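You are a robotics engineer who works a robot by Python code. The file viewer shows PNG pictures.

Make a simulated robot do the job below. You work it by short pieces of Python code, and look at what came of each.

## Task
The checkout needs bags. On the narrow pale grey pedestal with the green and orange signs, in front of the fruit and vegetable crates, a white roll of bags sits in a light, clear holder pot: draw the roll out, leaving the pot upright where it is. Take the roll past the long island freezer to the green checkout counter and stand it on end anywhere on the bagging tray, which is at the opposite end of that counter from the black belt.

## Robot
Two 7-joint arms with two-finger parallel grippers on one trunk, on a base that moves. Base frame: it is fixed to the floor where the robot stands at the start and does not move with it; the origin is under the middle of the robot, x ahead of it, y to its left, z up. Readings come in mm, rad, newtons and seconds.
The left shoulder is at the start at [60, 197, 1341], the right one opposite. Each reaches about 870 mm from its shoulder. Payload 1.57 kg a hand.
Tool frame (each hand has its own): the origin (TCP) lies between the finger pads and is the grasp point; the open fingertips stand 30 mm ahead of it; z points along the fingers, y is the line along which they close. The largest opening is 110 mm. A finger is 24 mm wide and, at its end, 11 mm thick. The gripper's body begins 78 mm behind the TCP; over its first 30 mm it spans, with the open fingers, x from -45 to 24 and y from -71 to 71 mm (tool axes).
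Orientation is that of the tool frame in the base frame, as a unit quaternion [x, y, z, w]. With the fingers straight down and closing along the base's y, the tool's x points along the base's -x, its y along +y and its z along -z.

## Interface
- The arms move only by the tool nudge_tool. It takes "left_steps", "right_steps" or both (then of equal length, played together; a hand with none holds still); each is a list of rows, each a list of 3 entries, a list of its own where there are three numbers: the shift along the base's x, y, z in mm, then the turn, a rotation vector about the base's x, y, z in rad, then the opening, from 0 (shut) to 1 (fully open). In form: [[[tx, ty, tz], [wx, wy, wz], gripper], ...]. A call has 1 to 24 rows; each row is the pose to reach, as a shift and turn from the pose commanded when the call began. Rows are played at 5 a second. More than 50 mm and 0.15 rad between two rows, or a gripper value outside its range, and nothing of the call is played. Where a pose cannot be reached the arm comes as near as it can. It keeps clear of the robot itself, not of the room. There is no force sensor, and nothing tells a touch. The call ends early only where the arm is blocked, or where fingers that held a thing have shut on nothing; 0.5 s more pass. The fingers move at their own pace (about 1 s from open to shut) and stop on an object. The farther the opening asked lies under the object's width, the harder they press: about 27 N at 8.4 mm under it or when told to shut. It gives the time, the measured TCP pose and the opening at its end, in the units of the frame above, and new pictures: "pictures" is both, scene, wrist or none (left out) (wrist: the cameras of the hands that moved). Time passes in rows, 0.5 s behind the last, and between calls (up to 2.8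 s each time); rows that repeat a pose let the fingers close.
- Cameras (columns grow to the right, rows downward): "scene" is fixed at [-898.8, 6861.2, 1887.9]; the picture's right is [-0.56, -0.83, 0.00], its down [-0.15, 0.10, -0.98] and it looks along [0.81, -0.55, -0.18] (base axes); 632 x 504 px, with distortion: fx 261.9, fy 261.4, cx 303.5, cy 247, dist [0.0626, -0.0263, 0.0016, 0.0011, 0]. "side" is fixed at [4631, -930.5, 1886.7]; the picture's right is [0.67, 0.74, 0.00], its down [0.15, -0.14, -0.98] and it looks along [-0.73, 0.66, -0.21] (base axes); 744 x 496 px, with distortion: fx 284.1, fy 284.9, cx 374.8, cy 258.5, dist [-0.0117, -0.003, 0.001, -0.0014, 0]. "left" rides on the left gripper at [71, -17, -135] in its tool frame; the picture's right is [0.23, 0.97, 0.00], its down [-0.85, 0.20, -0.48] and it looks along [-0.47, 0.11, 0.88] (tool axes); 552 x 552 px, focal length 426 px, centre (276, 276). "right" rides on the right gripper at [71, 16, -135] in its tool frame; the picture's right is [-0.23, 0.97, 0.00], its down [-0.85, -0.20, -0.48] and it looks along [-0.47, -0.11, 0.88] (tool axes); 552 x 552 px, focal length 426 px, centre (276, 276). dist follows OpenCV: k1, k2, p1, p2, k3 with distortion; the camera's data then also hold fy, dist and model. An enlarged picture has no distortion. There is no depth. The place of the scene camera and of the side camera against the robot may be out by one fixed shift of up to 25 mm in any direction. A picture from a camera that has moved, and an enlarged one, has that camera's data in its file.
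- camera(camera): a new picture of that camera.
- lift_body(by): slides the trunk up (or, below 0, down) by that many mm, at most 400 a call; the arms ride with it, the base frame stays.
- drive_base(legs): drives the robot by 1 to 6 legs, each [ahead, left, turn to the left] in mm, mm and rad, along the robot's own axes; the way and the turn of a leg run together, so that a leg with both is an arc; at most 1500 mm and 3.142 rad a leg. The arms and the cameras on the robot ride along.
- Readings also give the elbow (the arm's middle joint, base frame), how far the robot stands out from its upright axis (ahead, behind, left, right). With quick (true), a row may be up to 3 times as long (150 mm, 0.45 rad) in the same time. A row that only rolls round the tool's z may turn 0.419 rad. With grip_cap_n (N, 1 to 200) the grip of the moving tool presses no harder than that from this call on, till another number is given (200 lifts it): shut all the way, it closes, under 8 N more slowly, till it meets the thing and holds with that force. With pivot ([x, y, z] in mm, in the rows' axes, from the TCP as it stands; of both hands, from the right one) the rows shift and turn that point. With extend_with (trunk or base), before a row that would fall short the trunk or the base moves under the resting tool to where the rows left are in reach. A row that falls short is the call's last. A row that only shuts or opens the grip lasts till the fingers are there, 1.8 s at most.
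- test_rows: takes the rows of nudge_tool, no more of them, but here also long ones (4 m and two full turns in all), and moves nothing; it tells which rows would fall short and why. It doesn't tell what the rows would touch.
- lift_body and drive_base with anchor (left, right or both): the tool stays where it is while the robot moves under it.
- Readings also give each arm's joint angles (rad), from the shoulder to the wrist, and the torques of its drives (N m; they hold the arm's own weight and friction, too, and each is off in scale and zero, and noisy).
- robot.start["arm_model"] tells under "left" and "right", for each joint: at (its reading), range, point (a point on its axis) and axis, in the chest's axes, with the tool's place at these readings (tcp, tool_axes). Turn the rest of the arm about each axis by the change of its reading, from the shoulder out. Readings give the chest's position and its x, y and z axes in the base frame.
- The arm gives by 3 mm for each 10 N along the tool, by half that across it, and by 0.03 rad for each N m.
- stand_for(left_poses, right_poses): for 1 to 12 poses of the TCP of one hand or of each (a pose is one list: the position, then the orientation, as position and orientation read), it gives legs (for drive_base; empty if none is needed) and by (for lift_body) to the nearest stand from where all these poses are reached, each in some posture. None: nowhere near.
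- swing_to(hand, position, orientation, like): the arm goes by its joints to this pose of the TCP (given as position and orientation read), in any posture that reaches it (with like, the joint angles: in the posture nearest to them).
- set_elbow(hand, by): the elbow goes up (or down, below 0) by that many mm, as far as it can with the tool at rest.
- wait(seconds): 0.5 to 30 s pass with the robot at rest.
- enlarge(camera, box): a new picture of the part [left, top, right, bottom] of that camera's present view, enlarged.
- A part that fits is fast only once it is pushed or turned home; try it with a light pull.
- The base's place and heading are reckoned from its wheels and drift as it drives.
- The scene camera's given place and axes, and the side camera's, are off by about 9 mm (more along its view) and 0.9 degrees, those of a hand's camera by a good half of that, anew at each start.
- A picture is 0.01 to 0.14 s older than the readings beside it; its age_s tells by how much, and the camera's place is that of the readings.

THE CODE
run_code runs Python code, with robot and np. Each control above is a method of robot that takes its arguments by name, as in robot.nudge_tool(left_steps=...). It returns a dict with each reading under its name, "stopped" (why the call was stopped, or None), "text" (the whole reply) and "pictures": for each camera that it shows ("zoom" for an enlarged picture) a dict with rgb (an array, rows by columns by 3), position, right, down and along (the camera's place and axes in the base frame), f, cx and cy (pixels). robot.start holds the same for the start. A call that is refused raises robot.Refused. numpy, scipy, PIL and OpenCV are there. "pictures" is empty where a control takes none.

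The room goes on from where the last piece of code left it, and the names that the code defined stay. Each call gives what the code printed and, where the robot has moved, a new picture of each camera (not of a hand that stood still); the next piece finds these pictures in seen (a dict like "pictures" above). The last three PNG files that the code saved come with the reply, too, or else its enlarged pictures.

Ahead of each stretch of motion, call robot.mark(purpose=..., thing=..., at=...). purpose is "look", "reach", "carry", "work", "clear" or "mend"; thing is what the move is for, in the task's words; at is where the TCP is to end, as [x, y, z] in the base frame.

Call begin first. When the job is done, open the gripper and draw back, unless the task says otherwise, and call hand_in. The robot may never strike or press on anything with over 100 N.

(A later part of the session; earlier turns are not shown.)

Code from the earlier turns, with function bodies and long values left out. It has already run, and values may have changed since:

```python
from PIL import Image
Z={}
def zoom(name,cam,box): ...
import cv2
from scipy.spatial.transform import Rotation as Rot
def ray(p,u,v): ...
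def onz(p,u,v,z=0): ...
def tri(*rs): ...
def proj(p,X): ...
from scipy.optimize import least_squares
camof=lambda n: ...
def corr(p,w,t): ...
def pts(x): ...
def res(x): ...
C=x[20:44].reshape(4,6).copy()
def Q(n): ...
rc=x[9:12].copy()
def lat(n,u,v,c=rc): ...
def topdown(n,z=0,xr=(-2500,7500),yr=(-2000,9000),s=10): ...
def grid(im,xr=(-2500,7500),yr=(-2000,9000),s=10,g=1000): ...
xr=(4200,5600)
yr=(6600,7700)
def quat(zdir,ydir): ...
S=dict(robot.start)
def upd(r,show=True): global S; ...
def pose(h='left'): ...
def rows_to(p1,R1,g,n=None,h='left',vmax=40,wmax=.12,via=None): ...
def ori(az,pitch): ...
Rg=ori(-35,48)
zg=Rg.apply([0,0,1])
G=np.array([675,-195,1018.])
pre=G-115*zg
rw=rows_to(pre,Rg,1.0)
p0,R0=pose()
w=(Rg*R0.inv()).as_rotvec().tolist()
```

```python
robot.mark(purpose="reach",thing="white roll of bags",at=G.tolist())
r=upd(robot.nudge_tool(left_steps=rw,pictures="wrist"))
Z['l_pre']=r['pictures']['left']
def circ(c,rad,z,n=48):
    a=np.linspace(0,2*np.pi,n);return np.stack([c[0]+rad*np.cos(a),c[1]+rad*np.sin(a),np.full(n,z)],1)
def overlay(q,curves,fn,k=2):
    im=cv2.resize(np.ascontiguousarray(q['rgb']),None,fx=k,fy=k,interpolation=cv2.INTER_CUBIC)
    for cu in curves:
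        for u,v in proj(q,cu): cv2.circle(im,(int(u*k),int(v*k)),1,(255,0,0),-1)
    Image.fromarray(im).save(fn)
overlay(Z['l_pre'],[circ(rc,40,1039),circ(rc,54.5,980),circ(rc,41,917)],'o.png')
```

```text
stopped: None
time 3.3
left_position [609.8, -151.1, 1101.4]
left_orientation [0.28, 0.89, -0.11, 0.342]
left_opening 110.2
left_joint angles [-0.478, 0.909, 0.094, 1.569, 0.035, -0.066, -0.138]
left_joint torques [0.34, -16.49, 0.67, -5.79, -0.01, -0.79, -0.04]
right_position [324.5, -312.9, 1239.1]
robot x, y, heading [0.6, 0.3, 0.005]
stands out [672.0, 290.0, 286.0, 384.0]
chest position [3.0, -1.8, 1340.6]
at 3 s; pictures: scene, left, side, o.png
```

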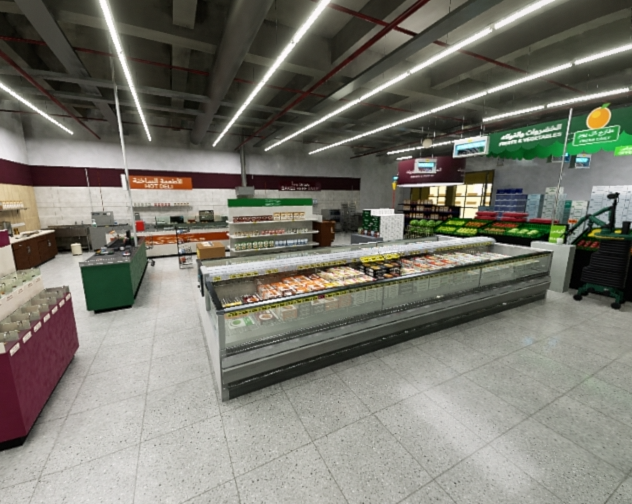

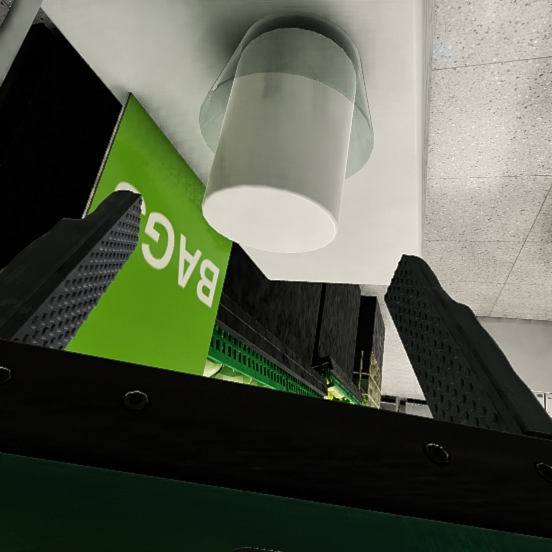

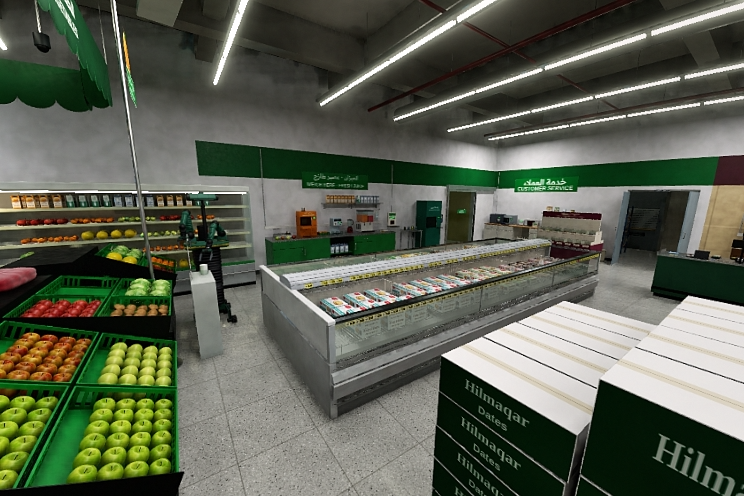

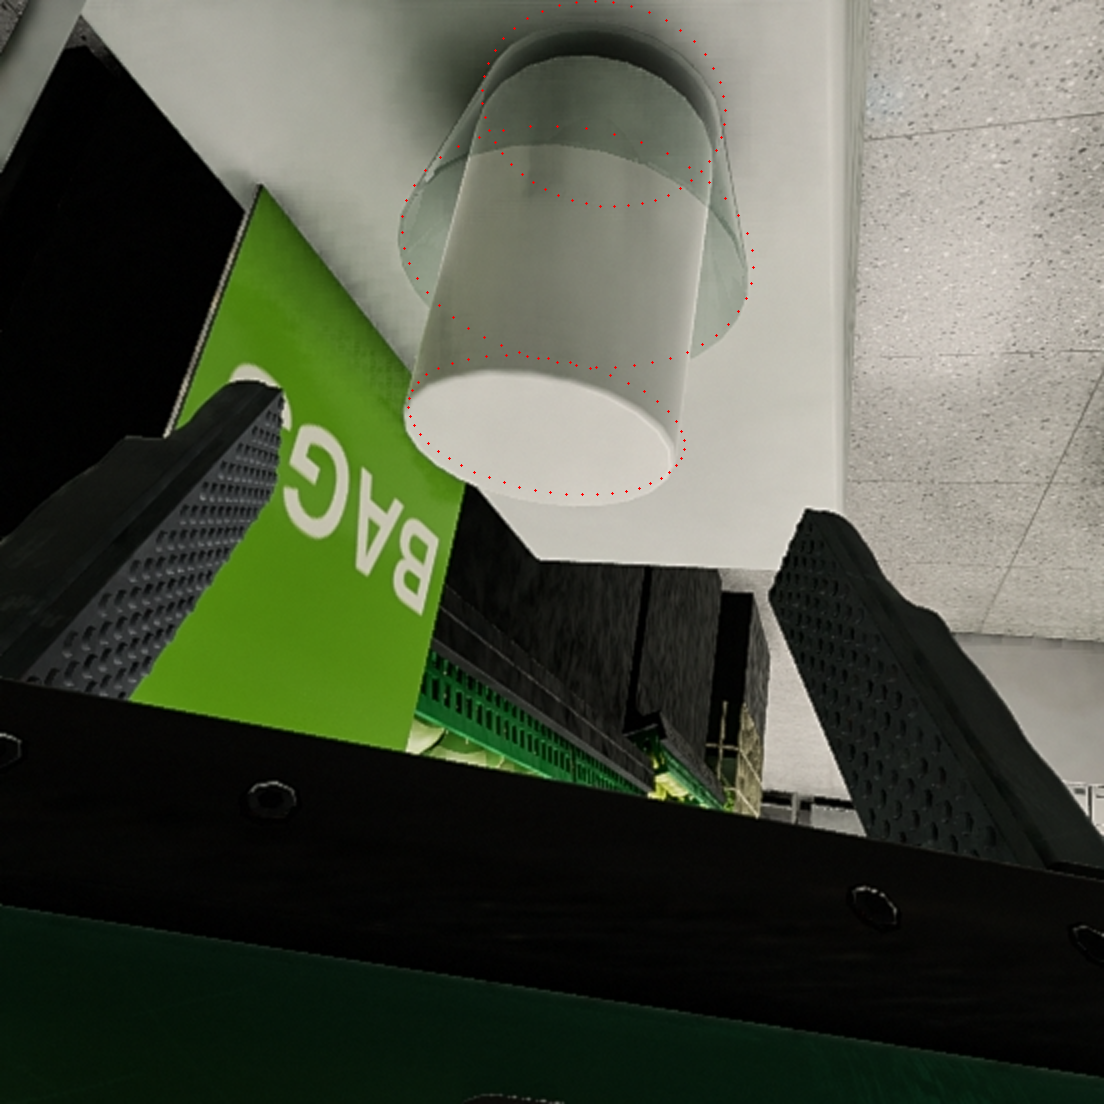

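```python
Rs=Rot.from_quat(robot.start['left_orientation'])
wl=Rs.inv().apply(C[2,:3]);tl=Rs.inv().apply(C[2,3:])
def QL(p):
    R=pose()[1];return corr(p,R.apply(wl),R.apply(tl))
def fitc(q,uv,z):
    Pp=np.array([onz(q,u,v,z)[:2] for u,v in uv]);s=least_squares(lambda c:np.linalg.norm(Pp-c[:2],axis=1)-c[2],[*Pp.mean(0),40]);return s.x,np.abs(s.fun).max()
top=np.array([(404,418),(430,381),(480,369),(540,372),(600,389),(655,422),(678,460),(650,493),(590,506),(520,499),(460,478),(420,450)])/2
rim=np.array([(398,240),(420,185),(470,153),(540,143),(620,153),(700,193),(748,275),(730,328),(695,354),(428,302)])/2
bot=np.array([(485,102),(510,72),(560,56),(610,56),(660,76),(700,112),(713,148)])/2
pb=np.array([(503,52),(550,30),(600,27),(650,40),(700,74),(720,110)])/2
for q in (Z['l_pre'],QL(Z['l_pre'])):
    for z in(1036,1039,1042):print('top',z,fitc(q,top,z))
    for z in(977,980,983,986):print('rim',z,fitc(q,rim,z))
    for z in(920,930,940):print('bot',z,fitc(q,bot,z))
    print('potb',fitc(q,pb,917))
    print('ped',onz(q,421,284,916),onz(q,270,280,916),onz(q,130,92,916))
zoom('l_pot','left',[180,0,400,260]);zoom('s_roll2','side',[188,245,220,282]);zoom('c_roll2','scene',[548,222,578,250]);
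```

```text
top 1036 (array([ 686.437, -203.037,   42.23 ]), np.float64(0.9873313997604569))
top 1039 (array([ 681.302, -199.991,   41.158]), np.float64(0.9622510091648451))
top 1042 (array([ 676.167, -196.944,   40.085]), np.float64(0.9371706177083539))
rim 977 (array([ 682.461, -200.035,   55.851]), np.float64(0.7599980234239965))
rim 980 (array([ 679.105, -198.055,   54.905]), np.float64(0.7471239742780398))
rim 983 (array([ 675.748, -196.074,   53.958]), np.float64(0.7342499246178704))
rim 986 (array([ 672.391, -194.093,   53.012]), np.float64(0.721375875679442))
bot 920 (array([ 688.831, -203.736,   42.605]), np.float64(0.5782725908489468))
bot 930 (array([ 680.094, -198.583,   40.785]), np.float64(0.5535706434386398))
bot 940 (array([ 671.357, -193.43 ,   38.965]), np.float64(0.5288686956698854))
potb (array([ 685.184, -201.487,   45.277]), np.float64(0.3770987007006852))
ped [1103.065 -174.58   916.   ] [1078.941 -415.668  916.   ] [ 664.484 -341.578  916.   ]
top 1036 (array([ 686.866, -204.732,   42.329]), np.float64(0.9269785075490518))
top 1039 (array([ 681.776, -201.705,   41.267]), np.float64(0.9037129405653985))
top 1042 (array([ 676.686, -198.679,   40.205]), np.float64(0.8804473732744782))
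rim 977 (array([ 682.407, -201.492,   56.009]), np.float64(0.7887898269268945))
rim 980 (array([ 679.073, -199.52 ,   55.068]), np.float64(0.7755350904571827))
rim 983 (array([ 675.74 , -197.548,   54.127]), np.float64(0.762280354083579))
rim 986 (array([ 672.407, -195.576,   53.185]), np.float64(0.7490256162573701))
bot 920 (array([ 688.503, -205.06 ,   42.782]), np.float64(0.5833110738914016))
bot 930 (array([ 679.822, -199.926,   40.965]), np.float64(0.5585451913845958))
bot 940 (array([ 671.142, -194.792,   39.149]), np.float64(0.5337793084907716))
potb (array([ 684.868, -202.814,   45.485]), np.float64(0.385765813695528))
ped [1100.417 -175.439  916.   ] [1075.886 -415.694  916.   ] [ 663.819 -343.143  916.   ]
l_pot 2.12 times; it has an f, cx and cy of its own (552, 552, 3) 905.1 246.3 586.0
s_roll2 13.49 times; it has an f, cx and cy of its own (500, 744, 3) 3833.8 2681.7 184.2
c_roll2 15.20 times; it has an f, cx and cy of its own (504, 632, 3) 3981.1 -3483.8 418.7
at 3 s; pictures: 024_zoom.png, 025_zoom.png, 026_zoom.png
```

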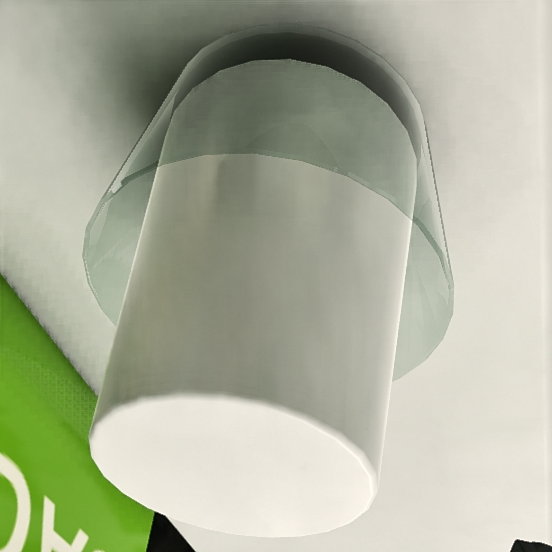

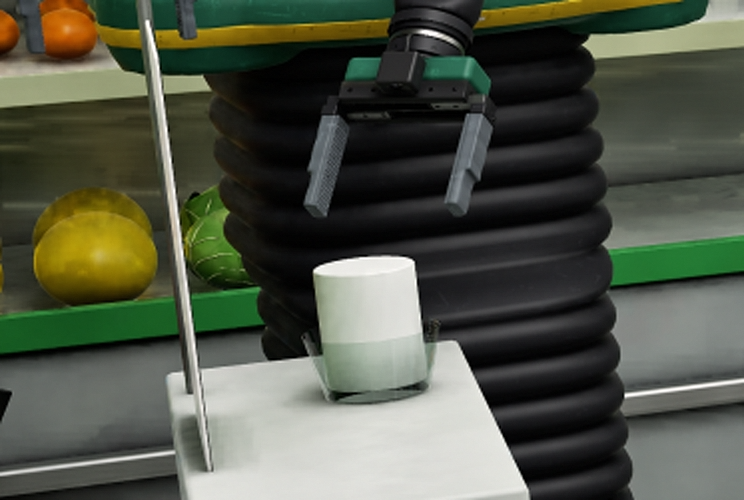

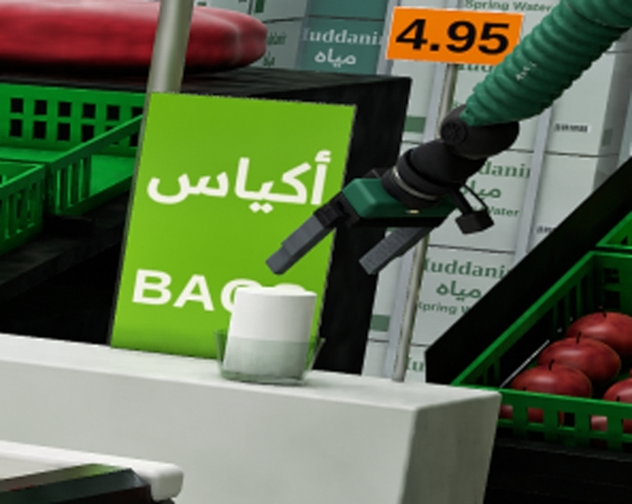

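```python
G=np.array([676.5,-197.5,1020.])
robot.mark(purpose="reach",thing="white roll of bags",at=G.tolist())
rw=rows_to(G,Rg,1.0,n=7)
rw.append([rw[-1][0],rw[-1][1],0.0])
r=upd(robot.nudge_tool(left_steps=rw,grip_cap_n=22,pictures="wrist"))
Z['l_grip']=r['pictures']['left']
zoom('s_roll3','side',[188,245,220,282]);zoom('c_roll3','scene',[548,222,578,250]);
```

```text
stopped: None
time 7.7
left_position [678.5, -198.2, 1021.1]
left_orientation [0.283, 0.891, -0.106, 0.339]
left_opening 78.9
left_joint angles [-0.291, 1.422, 0.606, 0.932, 1.784, -0.312, -2.36]
left_joint torques [0.03, -18.7, 2.91, -4.97, -0.2, 0.71, 0.02]
right_position [324.4, -313.1, 1239.2]
robot x, y, heading [0.6, 0.3, 0.005]
stands out [731.0, 290.0, 279.0, 385.0]
chest position [3.5, -1.7, 1338.8]
s_roll3 13.49 times; it has an f, cx and cy of its own (500, 744, 3) 3833.8 2681.7 184.2
c_roll3 15.20 times; it has an f, cx and cy of its own (504, 632, 3) 3981.1 -3483.8 418.7
at 8 s; pictures: scene, left, side, 028_zoom.png, 029_zoom.png
```

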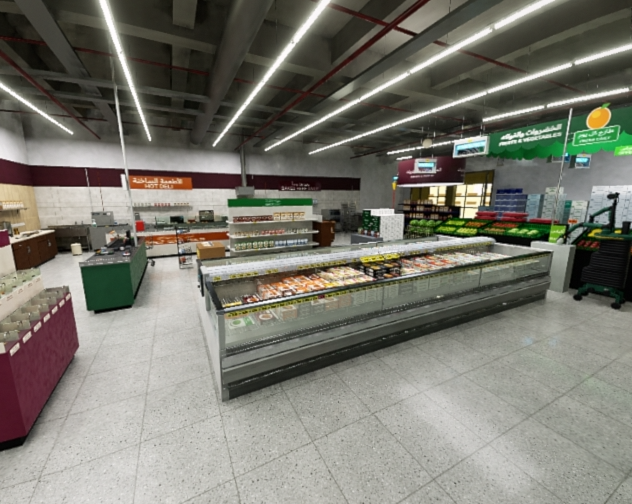

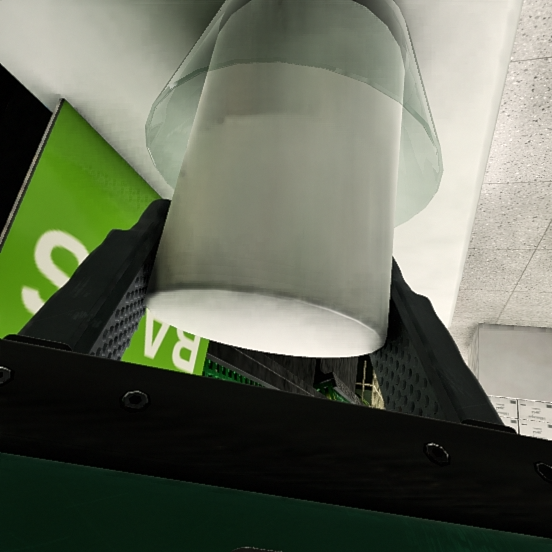

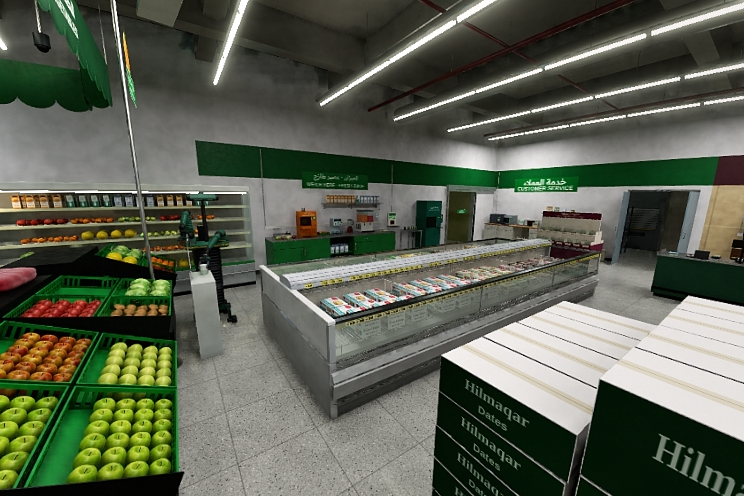

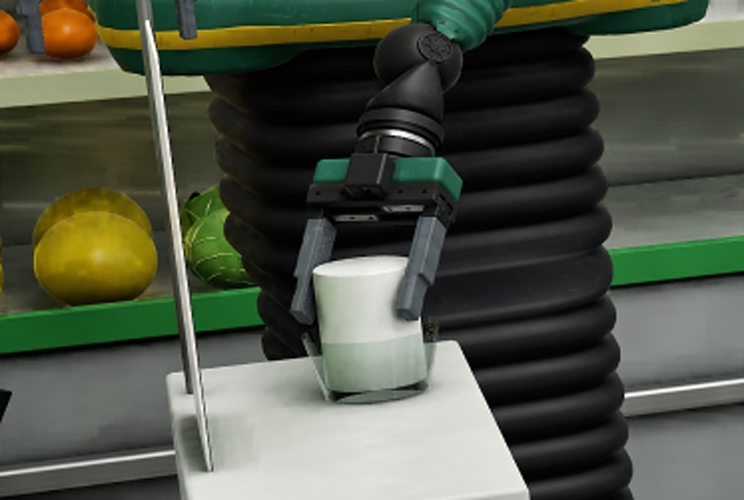

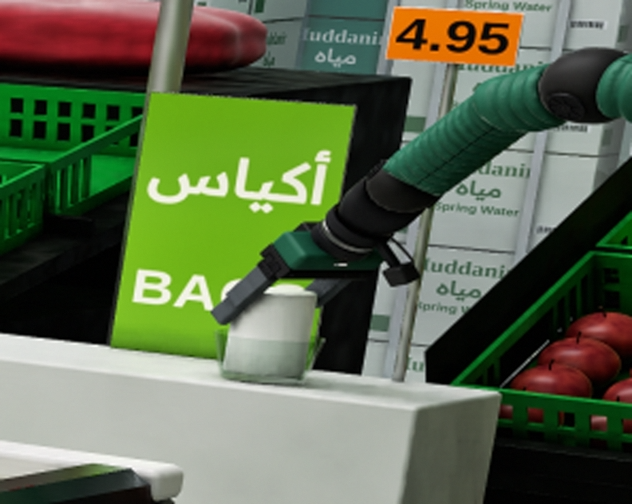

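```python
Gp,GR=pose()
robot.mark(purpose="work",thing="white roll of bags",at=(Gp+[0,0,100]).tolist())
r=upd(robot.nudge_tool(left_steps=[[[0,0,z],[0,0,0],0] for z in(3,8,14)],pictures="wrist"))
zoom('s_roll4','side',[188,245,220,282]);zoom('c_roll4','scene',[548,222,578,250]);
```

```text
stopped: None
time 9.5
left_position [676.6, -196.8, 1036.9]
left_orientation [0.282, 0.89, -0.107, 0.343]
left_opening 78.8
left_joint angles [-0.284, 1.361, 0.579, 1.002, 1.754, -0.298, -2.29]
left_joint torques [0.34, -20.62, 4.24, -6.72, -0.17, 0.96, -0.04]
right_position [324.8, -313.2, 1239.0]
robot x, y, heading [0.6, 0.3, 0.005]
stands out [729.0, 289.0, 278.0, 385.0]
chest position [2.7, -2.8, 1340.7]
s_roll4 13.49 times; it has an f, cx and cy of its own (500, 744, 3) 3833.8 2681.7 184.2
c_roll4 15.20 times; it has an f, cx and cy of its own (504, 632, 3) 3981.1 -3483.8 418.7
at 10 s; pictures: scene, left, side, 032_zoom.png, 033_zoom.png
```

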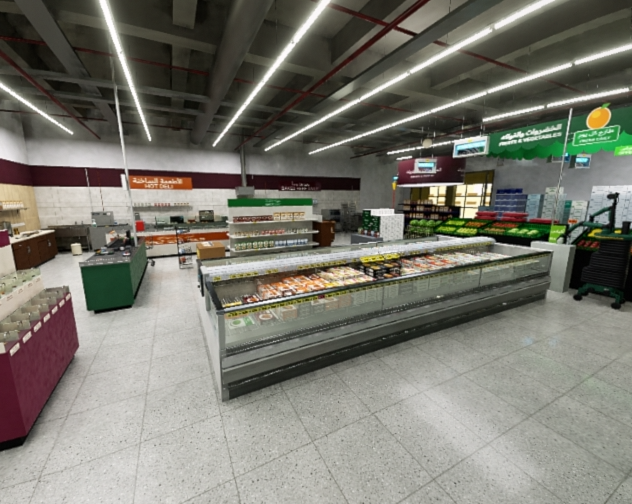

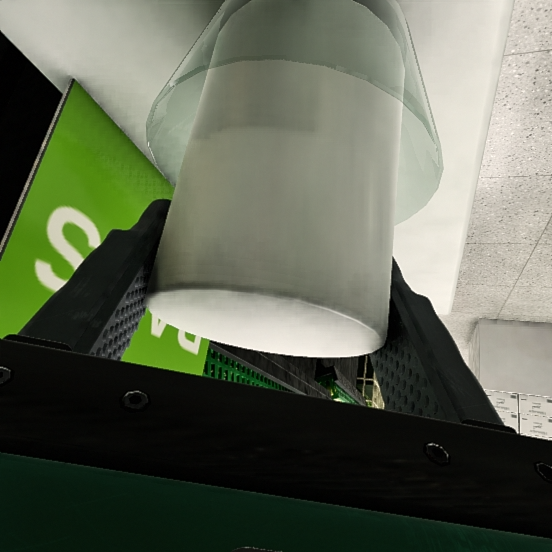

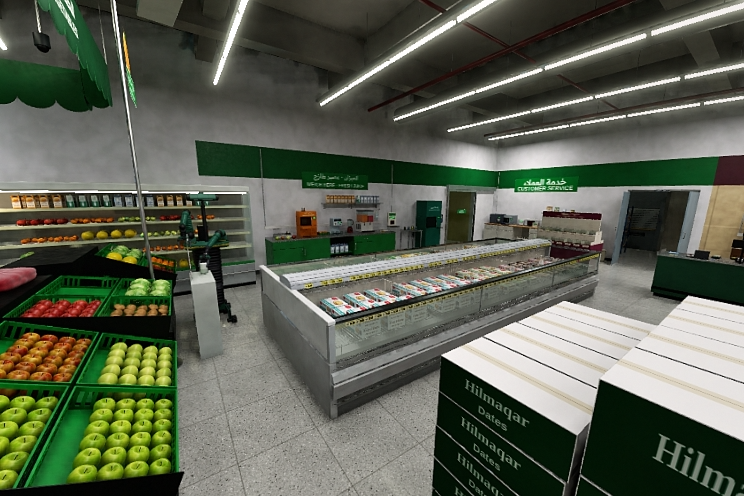

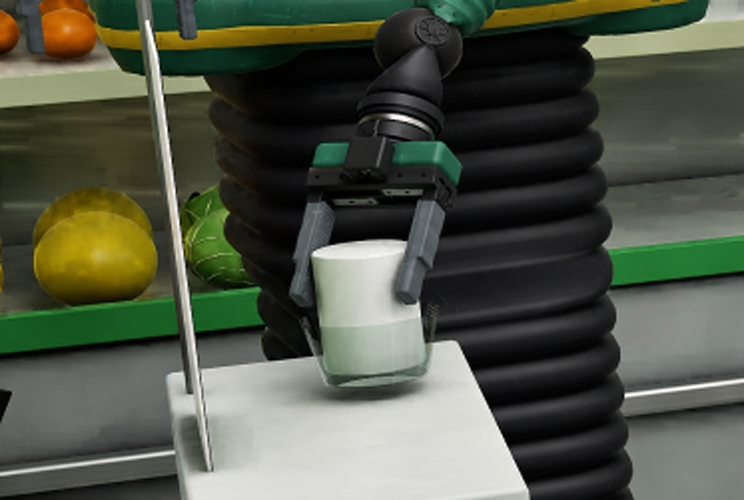

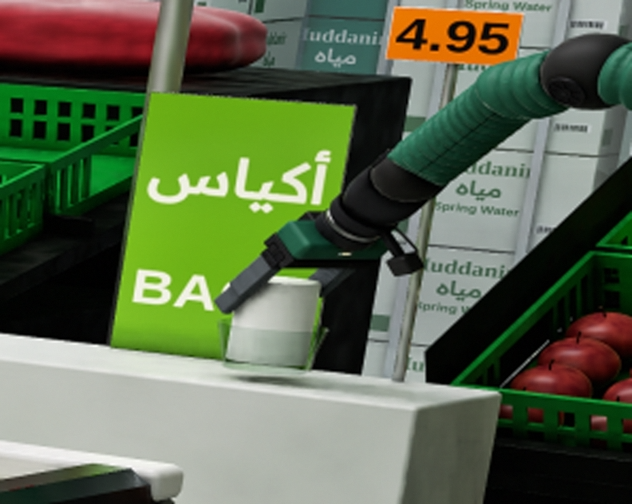

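```python
r=robot.camera(camera='left');Z['l_up']=r['pictures']['left'];print(r['text'])
zoom('s_rg','side',[178,218,206,250]);zoom('c_rg','scene',[575,210,598,234]);
Image.fromarray(Z['l_up']['rgb']).save('a.png');Image.fromarray(Z['s_rg']['rgb']).save('b.png');Image.fromarray(Z['c_rg']['rgb']).save('c.png')
cen=np.array([677,-197.5])
pr,Rr=pose('right')
def tst(p,R,g):
    z=R.apply([0,0,1]);w=(R*Rr.inv()).as_rotvec().tolist()
    return robot.test_rows(right_steps=[[(p-90*z-pr).tolist(),w,g],[(p-pr).tolist(),w,g]])['text']
for az,pi in((12,10),(5,10),(12,18)):
    R=ori(az,pi);z=R.apply([0,0,1]);tip=np.r_[cen-40*z[:2]/np.linalg.norm(z[:2]),995];print('rim',az,pi,tip-30*z,tst(tip-30*z,R,.4))
for az,pi in((10,25),(5,28)):
    R=ori(az,pi);z=R.apply([0,0,1]);p=np.r_[cen,946+15]-17*z;print('wall',az,pi,p,tst(p,R,1))
```

```text
taken
s_rg 14.46 times; it has an f, cx and cy of its own (500, 744, 3) 4109.2 3024.0 606.6
c_rg 15.20 times; it has an f, cx and cy of its own (504, 632, 3) 3981.1 -3820.8 624.9
rim 12 10 [ 608.975 -211.959 1000.209] right hand would fall short: row 1 (row 1: joint 4 at its end (1 is at the shoulder); short by 201.0 mm and 0.925 rad; another posture of the arm reaches the last pose; with extend_with the robot looks for a place from which the rows are in reach)
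rim 5 10 [ 607.72  -203.561 1000.209] right hand would fall short: row 1, 2 (row 1: joint 4 at its end (1 is at the shoulder); short by 217.0 mm and 0.977 rad; another posture of the arm reaches the last pose; with extend_with the robot looks for a place from which the rows are in reach)
rim 12 18 [ 609.966 -211.749 1004.271] right hand would fall short: row 1 (row 1: joint 4 at its end (1 is at the shoulder); short by 156.0 mm and 0.663 rad; another posture of the arm reaches the last pose; with extend_with the robot looks for a place from which the rows are in reach)
wall 10 25 [ 661.827 -200.175  968.185] every row is in reach
wall 5 28 [ 662.047 -198.808  968.981] every row is in reach
at 10 s; pictures: scene, side, a.png, b.png, c.png
```

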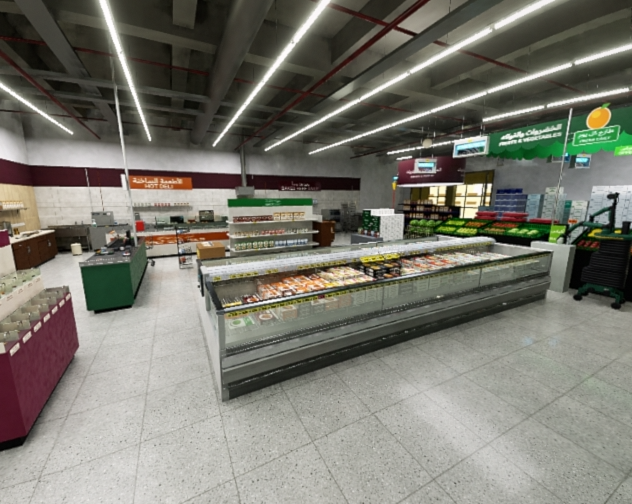

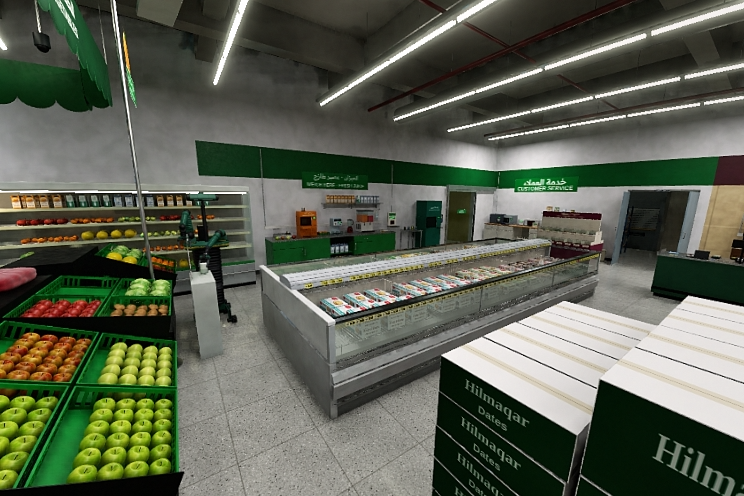

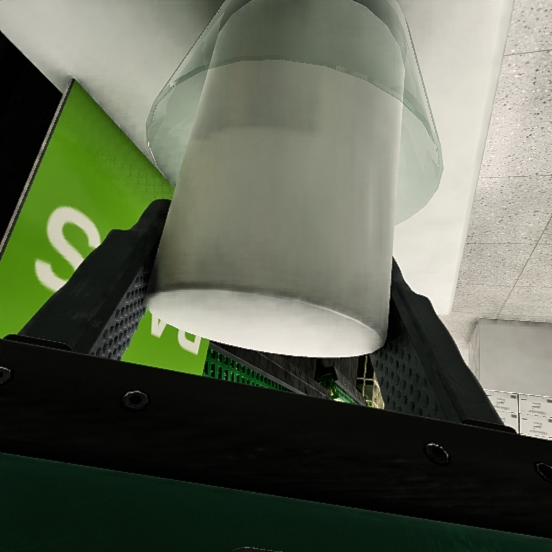

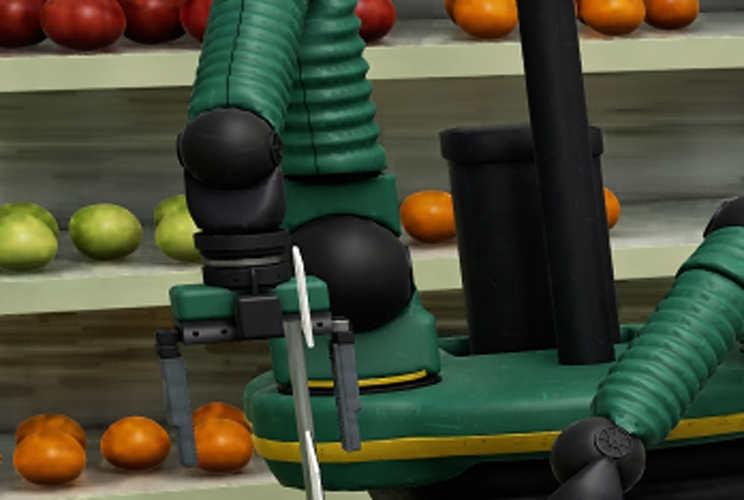

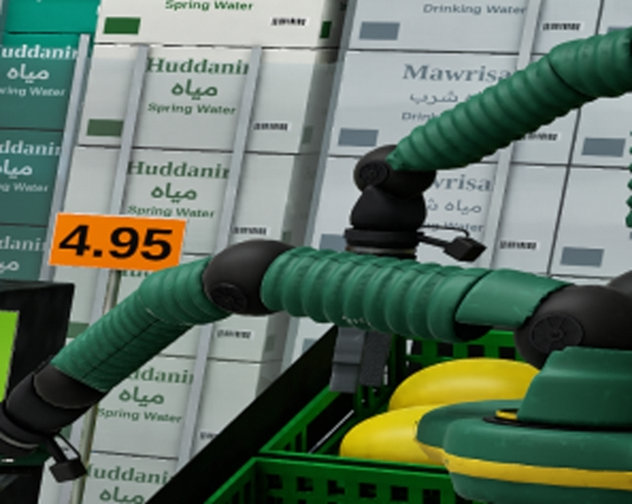

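```python
from scipy.spatial import cKDTree
def ony(q,u,v,y):
    o,d=ray(q,u,v);return o+d*(y-o[1])/d[1]
for uv in[(487,247),(467,236),(447,247),(464,262),(333,390),(357,392),(372,172)]:
    print(uv,Rr.inv().apply(ony(Q('c_rg'),*uv,-297 if uv[0]>440 else -260)-pr))
def box(a,b,s=4):
    g=np.meshgrid(*[np.linspace(a[i],b[i],max(2,int(abs(b[i]-a[i])/s)+1)) for i in range(3)],indexing='ij');Pn=np.stack([k.ravel() for k in g],1)
    m=np.any(np.isclose(Pn,a)|np.isclose(Pn,b),1);return Pn[m]
def cyl(r,z0,z1):
    a,z=np.meshgrid(np.linspace(0,6.283,50),np.linspace(z0,z1,25));return np.stack([r*np.cos(a).ravel(),r*np.sin(a).ravel(),z.ravel()],1)
def hand(g,sy):
    L=[]
    for s in(1,-1):
        L+=[box([-12,s*g/2,-10],[12,s*(g/2+11),30]),box([-13,s*g/2,-60],[13,s*(g/2+19),-10]),box([-18,s*g/2,-88],[18,s*(g/2+17),-60])]
    L+=[box([-26,-62,-120],[24,62,-78]),box([-45,-17,-114],[-20,17,-75]),cyl(37,-170,-120),cyl(42,-285,-170)]
    c=box([-14,-16,-26],[14,16,0]);Rc=Rot.from_rotvec([0,-.49,0]);L.append(Rc.apply(c)+[71,16*sy,-135])
    return np.vstack(L)
HL=GR.apply(hand(79,-1))+Gp;TL=cKDTree(HL);HR=hand(110,1)
def clear(p,R):
    W=R.apply(HR)+p
    m=W[:,0]>465
    return np.round([TL.query(W)[0].min(),np.linalg.norm(W[:,:2]-[567,-323],axis=1).min()-6,W[m,2].min()-917 if m.any() else 999],1)
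for az in(4,8,12):
  for pi in(22,25,28):
    R=ori(az,pi);z=R.apply([0,0,1]);p=np.r_[cen,944]-17*z;print(az,pi,p,clear(p,R),clear(p-85*np.r_[z[:2],0]/np.linalg.norm(z[:2])+[0,0,6],R))
```

```text
(487, 247) [  92.635   16.513 -156.142]
(467, 236) [  73.843   16.537 -168.533]
(447, 247) [  58.404   16.508 -153.878]
(464, 262) [  75.354   16.473 -136.391]
(333, 390) [-12.286  53.142  29.112]
(357, 392) [ 9.178 53.141 29.578]
(372, 172) [ -12.195   53.69  -244.858]
4 22 [ 661.276 -198.6    950.368] [20.5 41.7  1.4] [58.4 37.5 17. ]
4 25 [ 661.63  -198.575  951.185] [15.8 42.2 10.6] [55.2 37.5 16.6]
4 28 [ 662.026 -198.547  951.981] [11.4 42.7 10.3] [50.3 37.5 16.3]
8 22 [ 661.391 -199.694  950.368] [17.4 37.2  1.4] [56.1 29.  17. ]
8 25 [ 661.743 -199.644  951.185] [12.9 37.9 10.6] [56.4 29.  16.6]
8 28 [ 662.136 -199.589  951.981] [ 8.3 38.8 10.3] [54.5 29.  16.3]
12 22 [ 661.582 -200.777  950.368] [14.6 31.9  1.4] [54.2 19.9 17. ]
12 25 [ 661.929 -200.703  951.185] [ 9.9 31.9 10.6] [54.5 19.9 16.6]
12 28 [ 662.318 -200.621  951.981] [ 6.1 31.9 10.3] [54.9 19.9 16.3]
at 10 s; pictures: none, as the robot has not moved
```

```python
for az in(-10,-6,-3,0,2):
  for pi in(24,25):
    R=ori(az,pi);z=R.apply([0,0,1]);p=np.r_[cen,944]-17*z;print(az,pi,p,clear(p,R),clear(p-85*np.r_[z[:2],0]/np.linalg.norm(z[:2])+[0,0,6],R))
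Rp=ori(0,25);zp=Rp.apply([0,0,1]);PP=np.r_[cen,944]-17*zp;preP=PP+[-95,0,8]
rwR=rows_to(preP,Rp,1.0,h='right',via=[470,-215,985],n=18)
for d,w,g in rwR: print(np.round(pr+d),clear(pr+d,Rot.from_rotvec(w)*Rr))
print(np.linalg.norm(np.diff([[0,0,0]]+[a[0] for a in rwR],axis=0),axis=1).max())
rwL=[[[0,0,-min(14,z)],[0,0,0],0] for z in [3,8,12]+[14]*15]
print(robot.test_rows(left_steps=rwL+rwL[-1:],right_steps=rwR+[[(PP-pr).tolist(),rwR[-1][1],1]])['text'])
```

```text
-10 24 [ 661.706 -194.803  950.915] [17.8 63.6  8.2] [36.2 65.  16.7]
-10 25 [ 661.827 -194.825  951.185] [15.1 63.6 10.6] [34.7 64.9 16.6]
-6 24 [ 661.555 -195.877  950.915] [24.  58.3  8.2] [42.6 56.8 16.7]
-6 25 [ 661.677 -195.89   951.185] [22.4 58.3 10.6] [41.3 56.8 16.6]
-3 24 [ 661.491 -196.687  950.915] [22.1 53.1  8.2] [48.3 51.1 16.7]
-3 25 [ 661.614 -196.694  951.185] [20.5 53.1 10.6] [47.1 51.1 16.6]
0 24 [ 661.47  -197.5    950.915] [20.1 47.9  8.2] [54.4 45.5 16.7]
0 25 [ 661.593 -197.5    951.185] [18.6 48.  10.6] [52.9 45.5 16.6]
2 24 [ 661.479 -198.042  950.915] [18.7 44.8  8.2] [55.6 41.6 16.7]
2 25 [ 661.602 -198.038  951.185] [17.1 44.9 10.6] [53.9 41.6 16.6]
[ 327. -311. 1234.] [194.8 189.2 999. ]
[ 335. -307. 1222.] [185.7 184.1 999. ]
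[ 346. -299. 1203.] [173.  176.4 999. ]
[ 361. -290. 1179.] [158.8 167.1 999. ]
[ 378. -279. 1151.] [142.6 157.2 999. ]
[ 397. -268. 1123.] [130. 144. 999.]
[ 417. -256. 1094.] [103.2 121.8 999. ]
[ 437. -245. 1067.] [ 82.8  99.9 999. ]
[ 458. -235. 1042.] [67.7 79.7 95.4]
[ 478. -226. 1020.] [57.5 62.8 72.3]
[ 496. -218. 1002.] [54.1 50.7 55.2]
[ 513. -212.  988.] [50.8 44.7 41.9]
[ 528. -207.  977.] [49.4 44.6 32.3]
[ 541. -203.  969.] [49.5 47.1 25.8]
[ 552. -201.  964.] [51.6 45.4 21.9]
[ 560. -199.  961.] [53.6 45.2 19.8]
[ 565. -198.  960.] [54.9 45.5 18.9]
[ 567. -198.  959.] [55.3 45.7 18.6]
36.74983061492437
every row is in reach
at 10 s; pictures: scene, side
```

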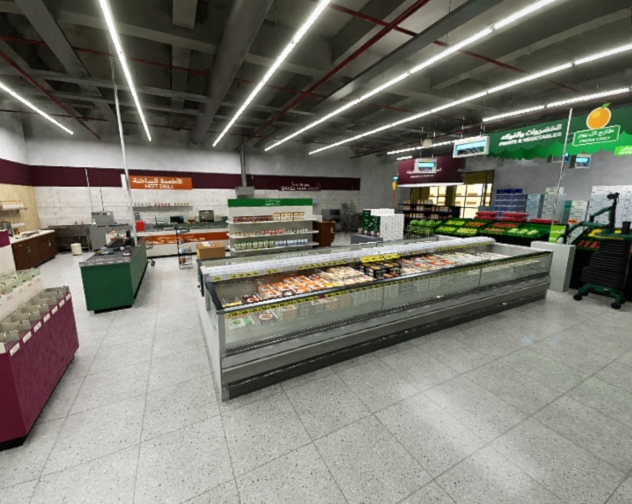

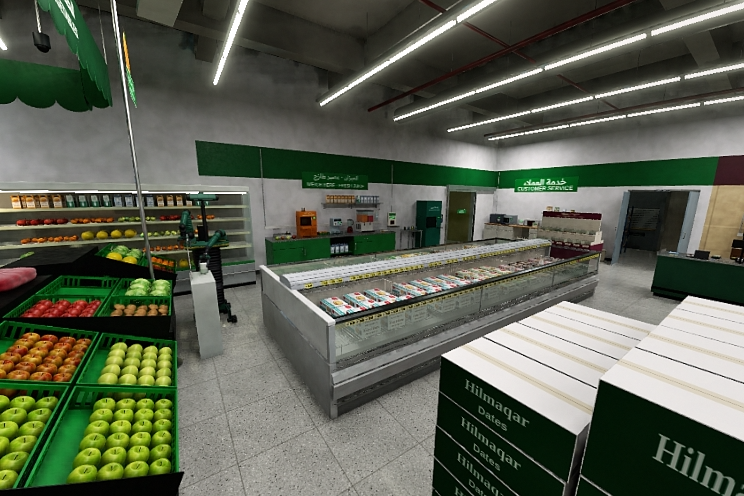

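```python
Rp=ori(-4,25);zp=Rp.apply([0,0,1]);PP=np.r_[cen,944]-17*zp;hp=np.r_[zp[:2],0]/np.linalg.norm(zp[:2]);preP=PP-95*hp+[0,0,8]
rwR=rows_to(preP,Rp,1.0,h='right',via=[470,-205,980],n=18)
print(np.min([clear(pr+d,Rot.from_rotvec(w)*Rr) for d,w,g in rwR],0))
t=robot.test_rows(left_steps=rwL,right_steps=rwR)['text'];print(t)
if 'every row' in t:
    robot.mark(purpose="reach",thing="clear holder pot",at=PP.tolist())
    r=upd(robot.nudge_tool(left_steps=rwL,right_steps=rwR,pictures="wrist"))
    print(r['right_orientation'],Rp.as_quat(),r['right_joint angles'],r['right_elbow'],preP)
    Z['r_pre']=r['pictures']['right']
    zoom('s_roll5','side',[188,245,220,282]);zoom('c_roll5','scene',[552,222,582,250]);
```

```text
[44.2 51.5 18.6]
every row is in reach
stopped: None
time 14.1
left_position [676.9, -197.1, 1022.7]
left_orientation [0.282, 0.889, -0.107, 0.343]
left_opening 78.8
left_joint angles [-0.295, 1.395, 0.569, 0.974, 1.74, -0.286, -2.279]
left_joint torques [-0.16, -20.6, 3.53, -6.44, -0.29, 1.07, 0.02]
right_position [564.1, -189.2, 962.3]
robot x, y, heading [0.6, 0.3, 0.005]
stands out [730.0, 289.0, 279.0, 384.0]
chest position [3.2, -1.1, 1339.3]
[0.029, 0.843, -0.018, 0.537] [ 0.029  0.843 -0.019  0.537] [0.419, 1.452, 0.429, 2.007, -0.068, -1.363, -0.496] [350.2, -311.7, 1348.8] [ 566.862 -189.798  959.185]
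s_roll5 13.49 times; it has an f, cx and cy of its own (500, 744, 3) 3833.8 2681.7 184.2
c_roll5 15.20 times; it has an f, cx and cy of its own (504, 632, 3) 3981.1 -3541.2 418.7
at 14 s; pictures: scene, right, left, side, 048_zoom.png, 049_zoom.png
```

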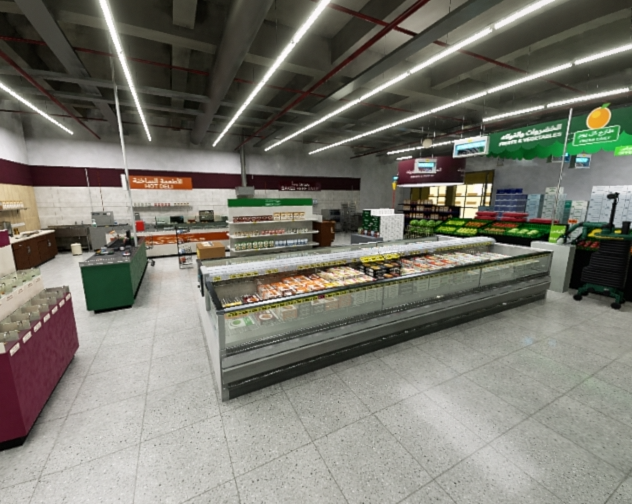

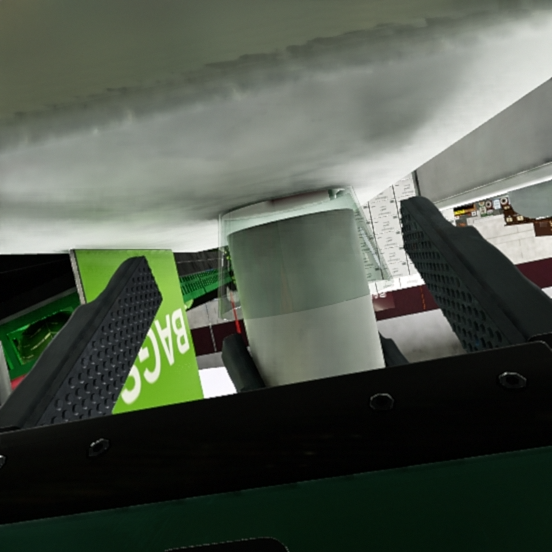

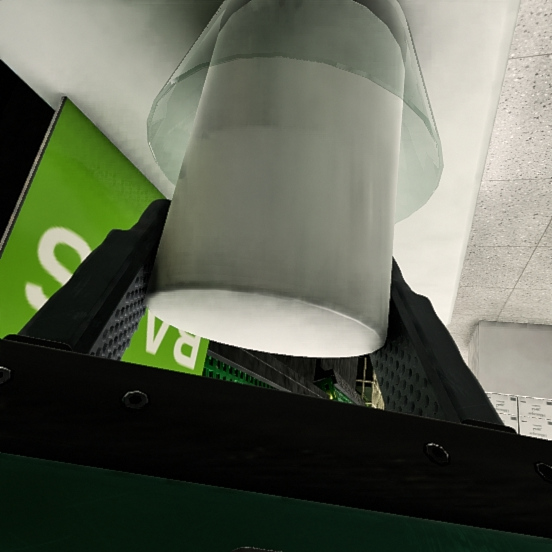

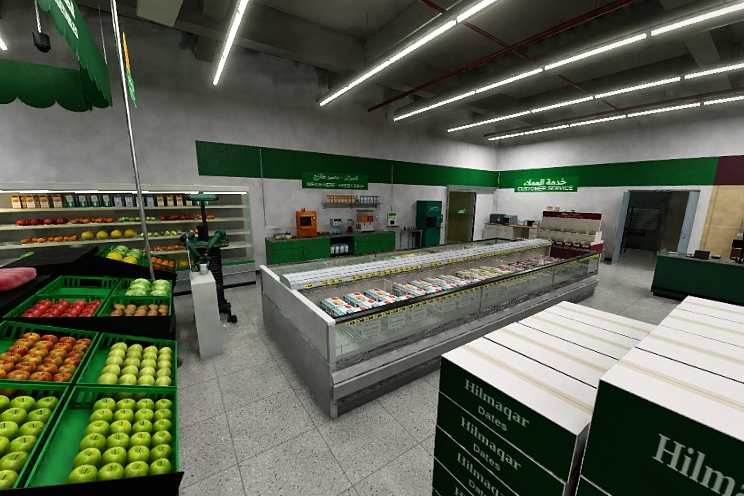

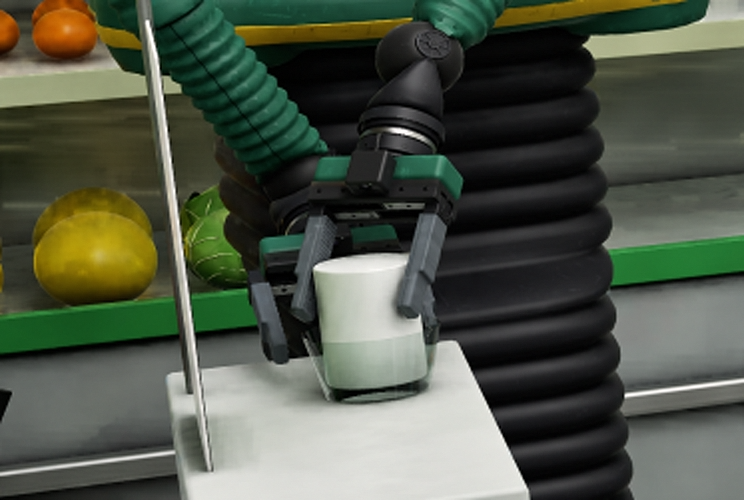

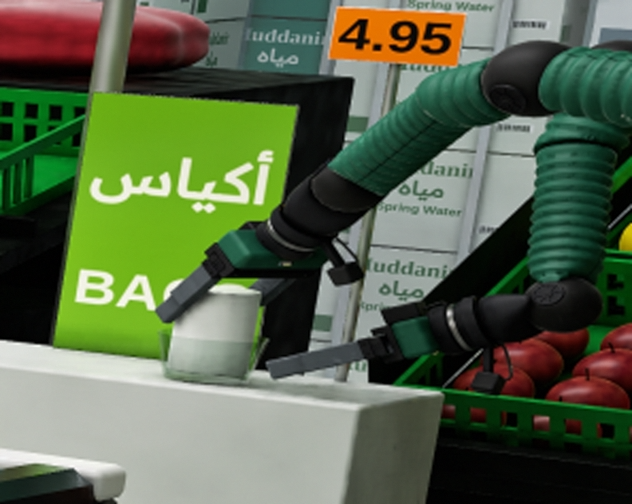

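```python
zoom('r_pot','right',[120,130,460,420])
Rs2=Rot.from_quat(robot.start['right_orientation']);wr=Rs2.inv().apply(C[3,:3]);tr=Rs2.inv().apply(C[3,3:])
def QR(p):
    R=pose('right')[1];return corr(p,R.apply(wr),R.apply(tr))
def latq(q,u,v,c):
    o,d=ray(q,u,v); dh=d[:2]/np.linalg.norm(d[:2]); t=((c[:2]-o[:2])@dh)/np.linalg.norm(d[:2]); X=o+t*d
    return round(float(dh[0]*(X[1]-c[1])-dh[1]*(X[0]-c[0])),1),round(float(X[2]),1)
for q in(Z['r_pre'],QR(Z['r_pre'])):
    print([latq(q,*uv,cen) for uv in[(228,237),(353,208),(245,320),(371,293),(219,320),(395,287),(219,212),(354,187)]])
p_,R_=pose('right')
tips=R_.apply([[a,b,30] for a in(-12,0,12) for b in(-55,55)])+p_
overlay(QR(Z['r_pot']),[circ(cen,40,935),circ(cen,54,982),circ(cen,43,917),tips],'o.png')
```

```text
r_pot 1.62 times; it has an f, cx and cy of its own (552, 552, 3) 692.1 253.3 277.6
[(-36.9, 938.4), (41.9, 937.0), (-37.3, 990.7), (42.5, 989.6), (-52.9, 986.8), (57.0, 988.2), (-39.0, 922.4), (44.8, 925.0)]
[(-36.7, 935.5), (42.5, 933.9), (-37.1, 988.2), (43.3, 986.9), (-52.7, 984.3), (57.8, 985.4), (-39.0, 919.4), (45.5, 921.8)]
at 14 s; pictures: o.png
```

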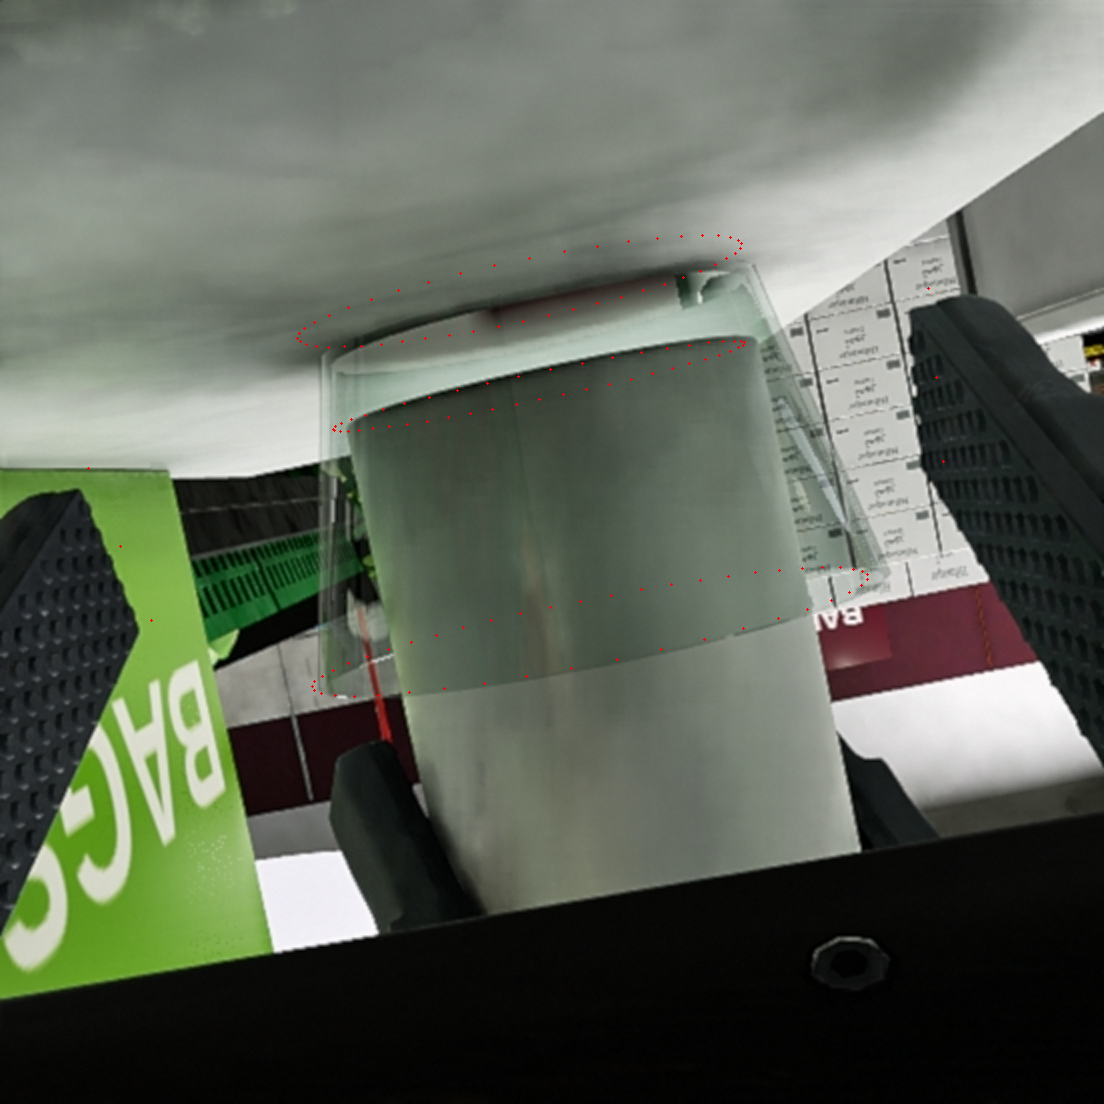

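```python
zoom('s_x','side',[194,258,214,276])
pl,Rl=pose('left')
def tipbox(p,R,g): return R.apply([[a,s*(g/2+b),30] for a in(-11,11) for b in(0,11) for s in(-1,1)])+p
overlay(Q('s_x'),[tipbox(p_,R_,110),tipbox(pl,Rl,79),circ(cen,40,1043,24)],'o.png')
# symmetric features of the right gripper in its own camera: midpoint should have tool y = 0
for nm,q in(('raw',Z['r_pot']),('corr',QR(Z['r_pot']))):
    def tz(u,v,z):
        o,d=ray(q,u/2,v/2);o=R_.inv().apply(o-p_);d=R_.inv().apply(d);return o+d*(z-o[2])/d[2]
    print(nm,tz(80,490,30),tz(911,310,30),tz(138,628,30),tz(922,470,30))
    a=[latq(q,u/2,v/2,cen) for u,v in[(349,430),(757,341),(408,692),(812,612),(323,355),(754,265)]];print(a)
```

```text
s_x 14.46 times; it has an f, cx and cy of its own (500, 744, 3) 4109.2 2847.6 128.8
raw [  6.408 -57.561  30.   ] [ 6.541 52.027 30.   ] [-15.627 -57.579  30.   ] [-15.762  51.474  30.   ]
[(-37.3, 938.6), (41.7, 938.2), (-36.7, 989.6), (41.9, 989.8), (-39.1, 923.8), (43.8, 924.5)]
corr [  9.259 -57.306  30.   ] [ 9.659 52.649 30.   ] [-12.831 -57.258  30.   ] [-12.686  52.131  30.   ]
[(-37.1, 935.7), (42.4, 935.2), (-36.5, 987.1), (42.7, 987.1), (-39.0, 920.9), (44.5, 921.3)]
at 14 s; pictures: o.png
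```

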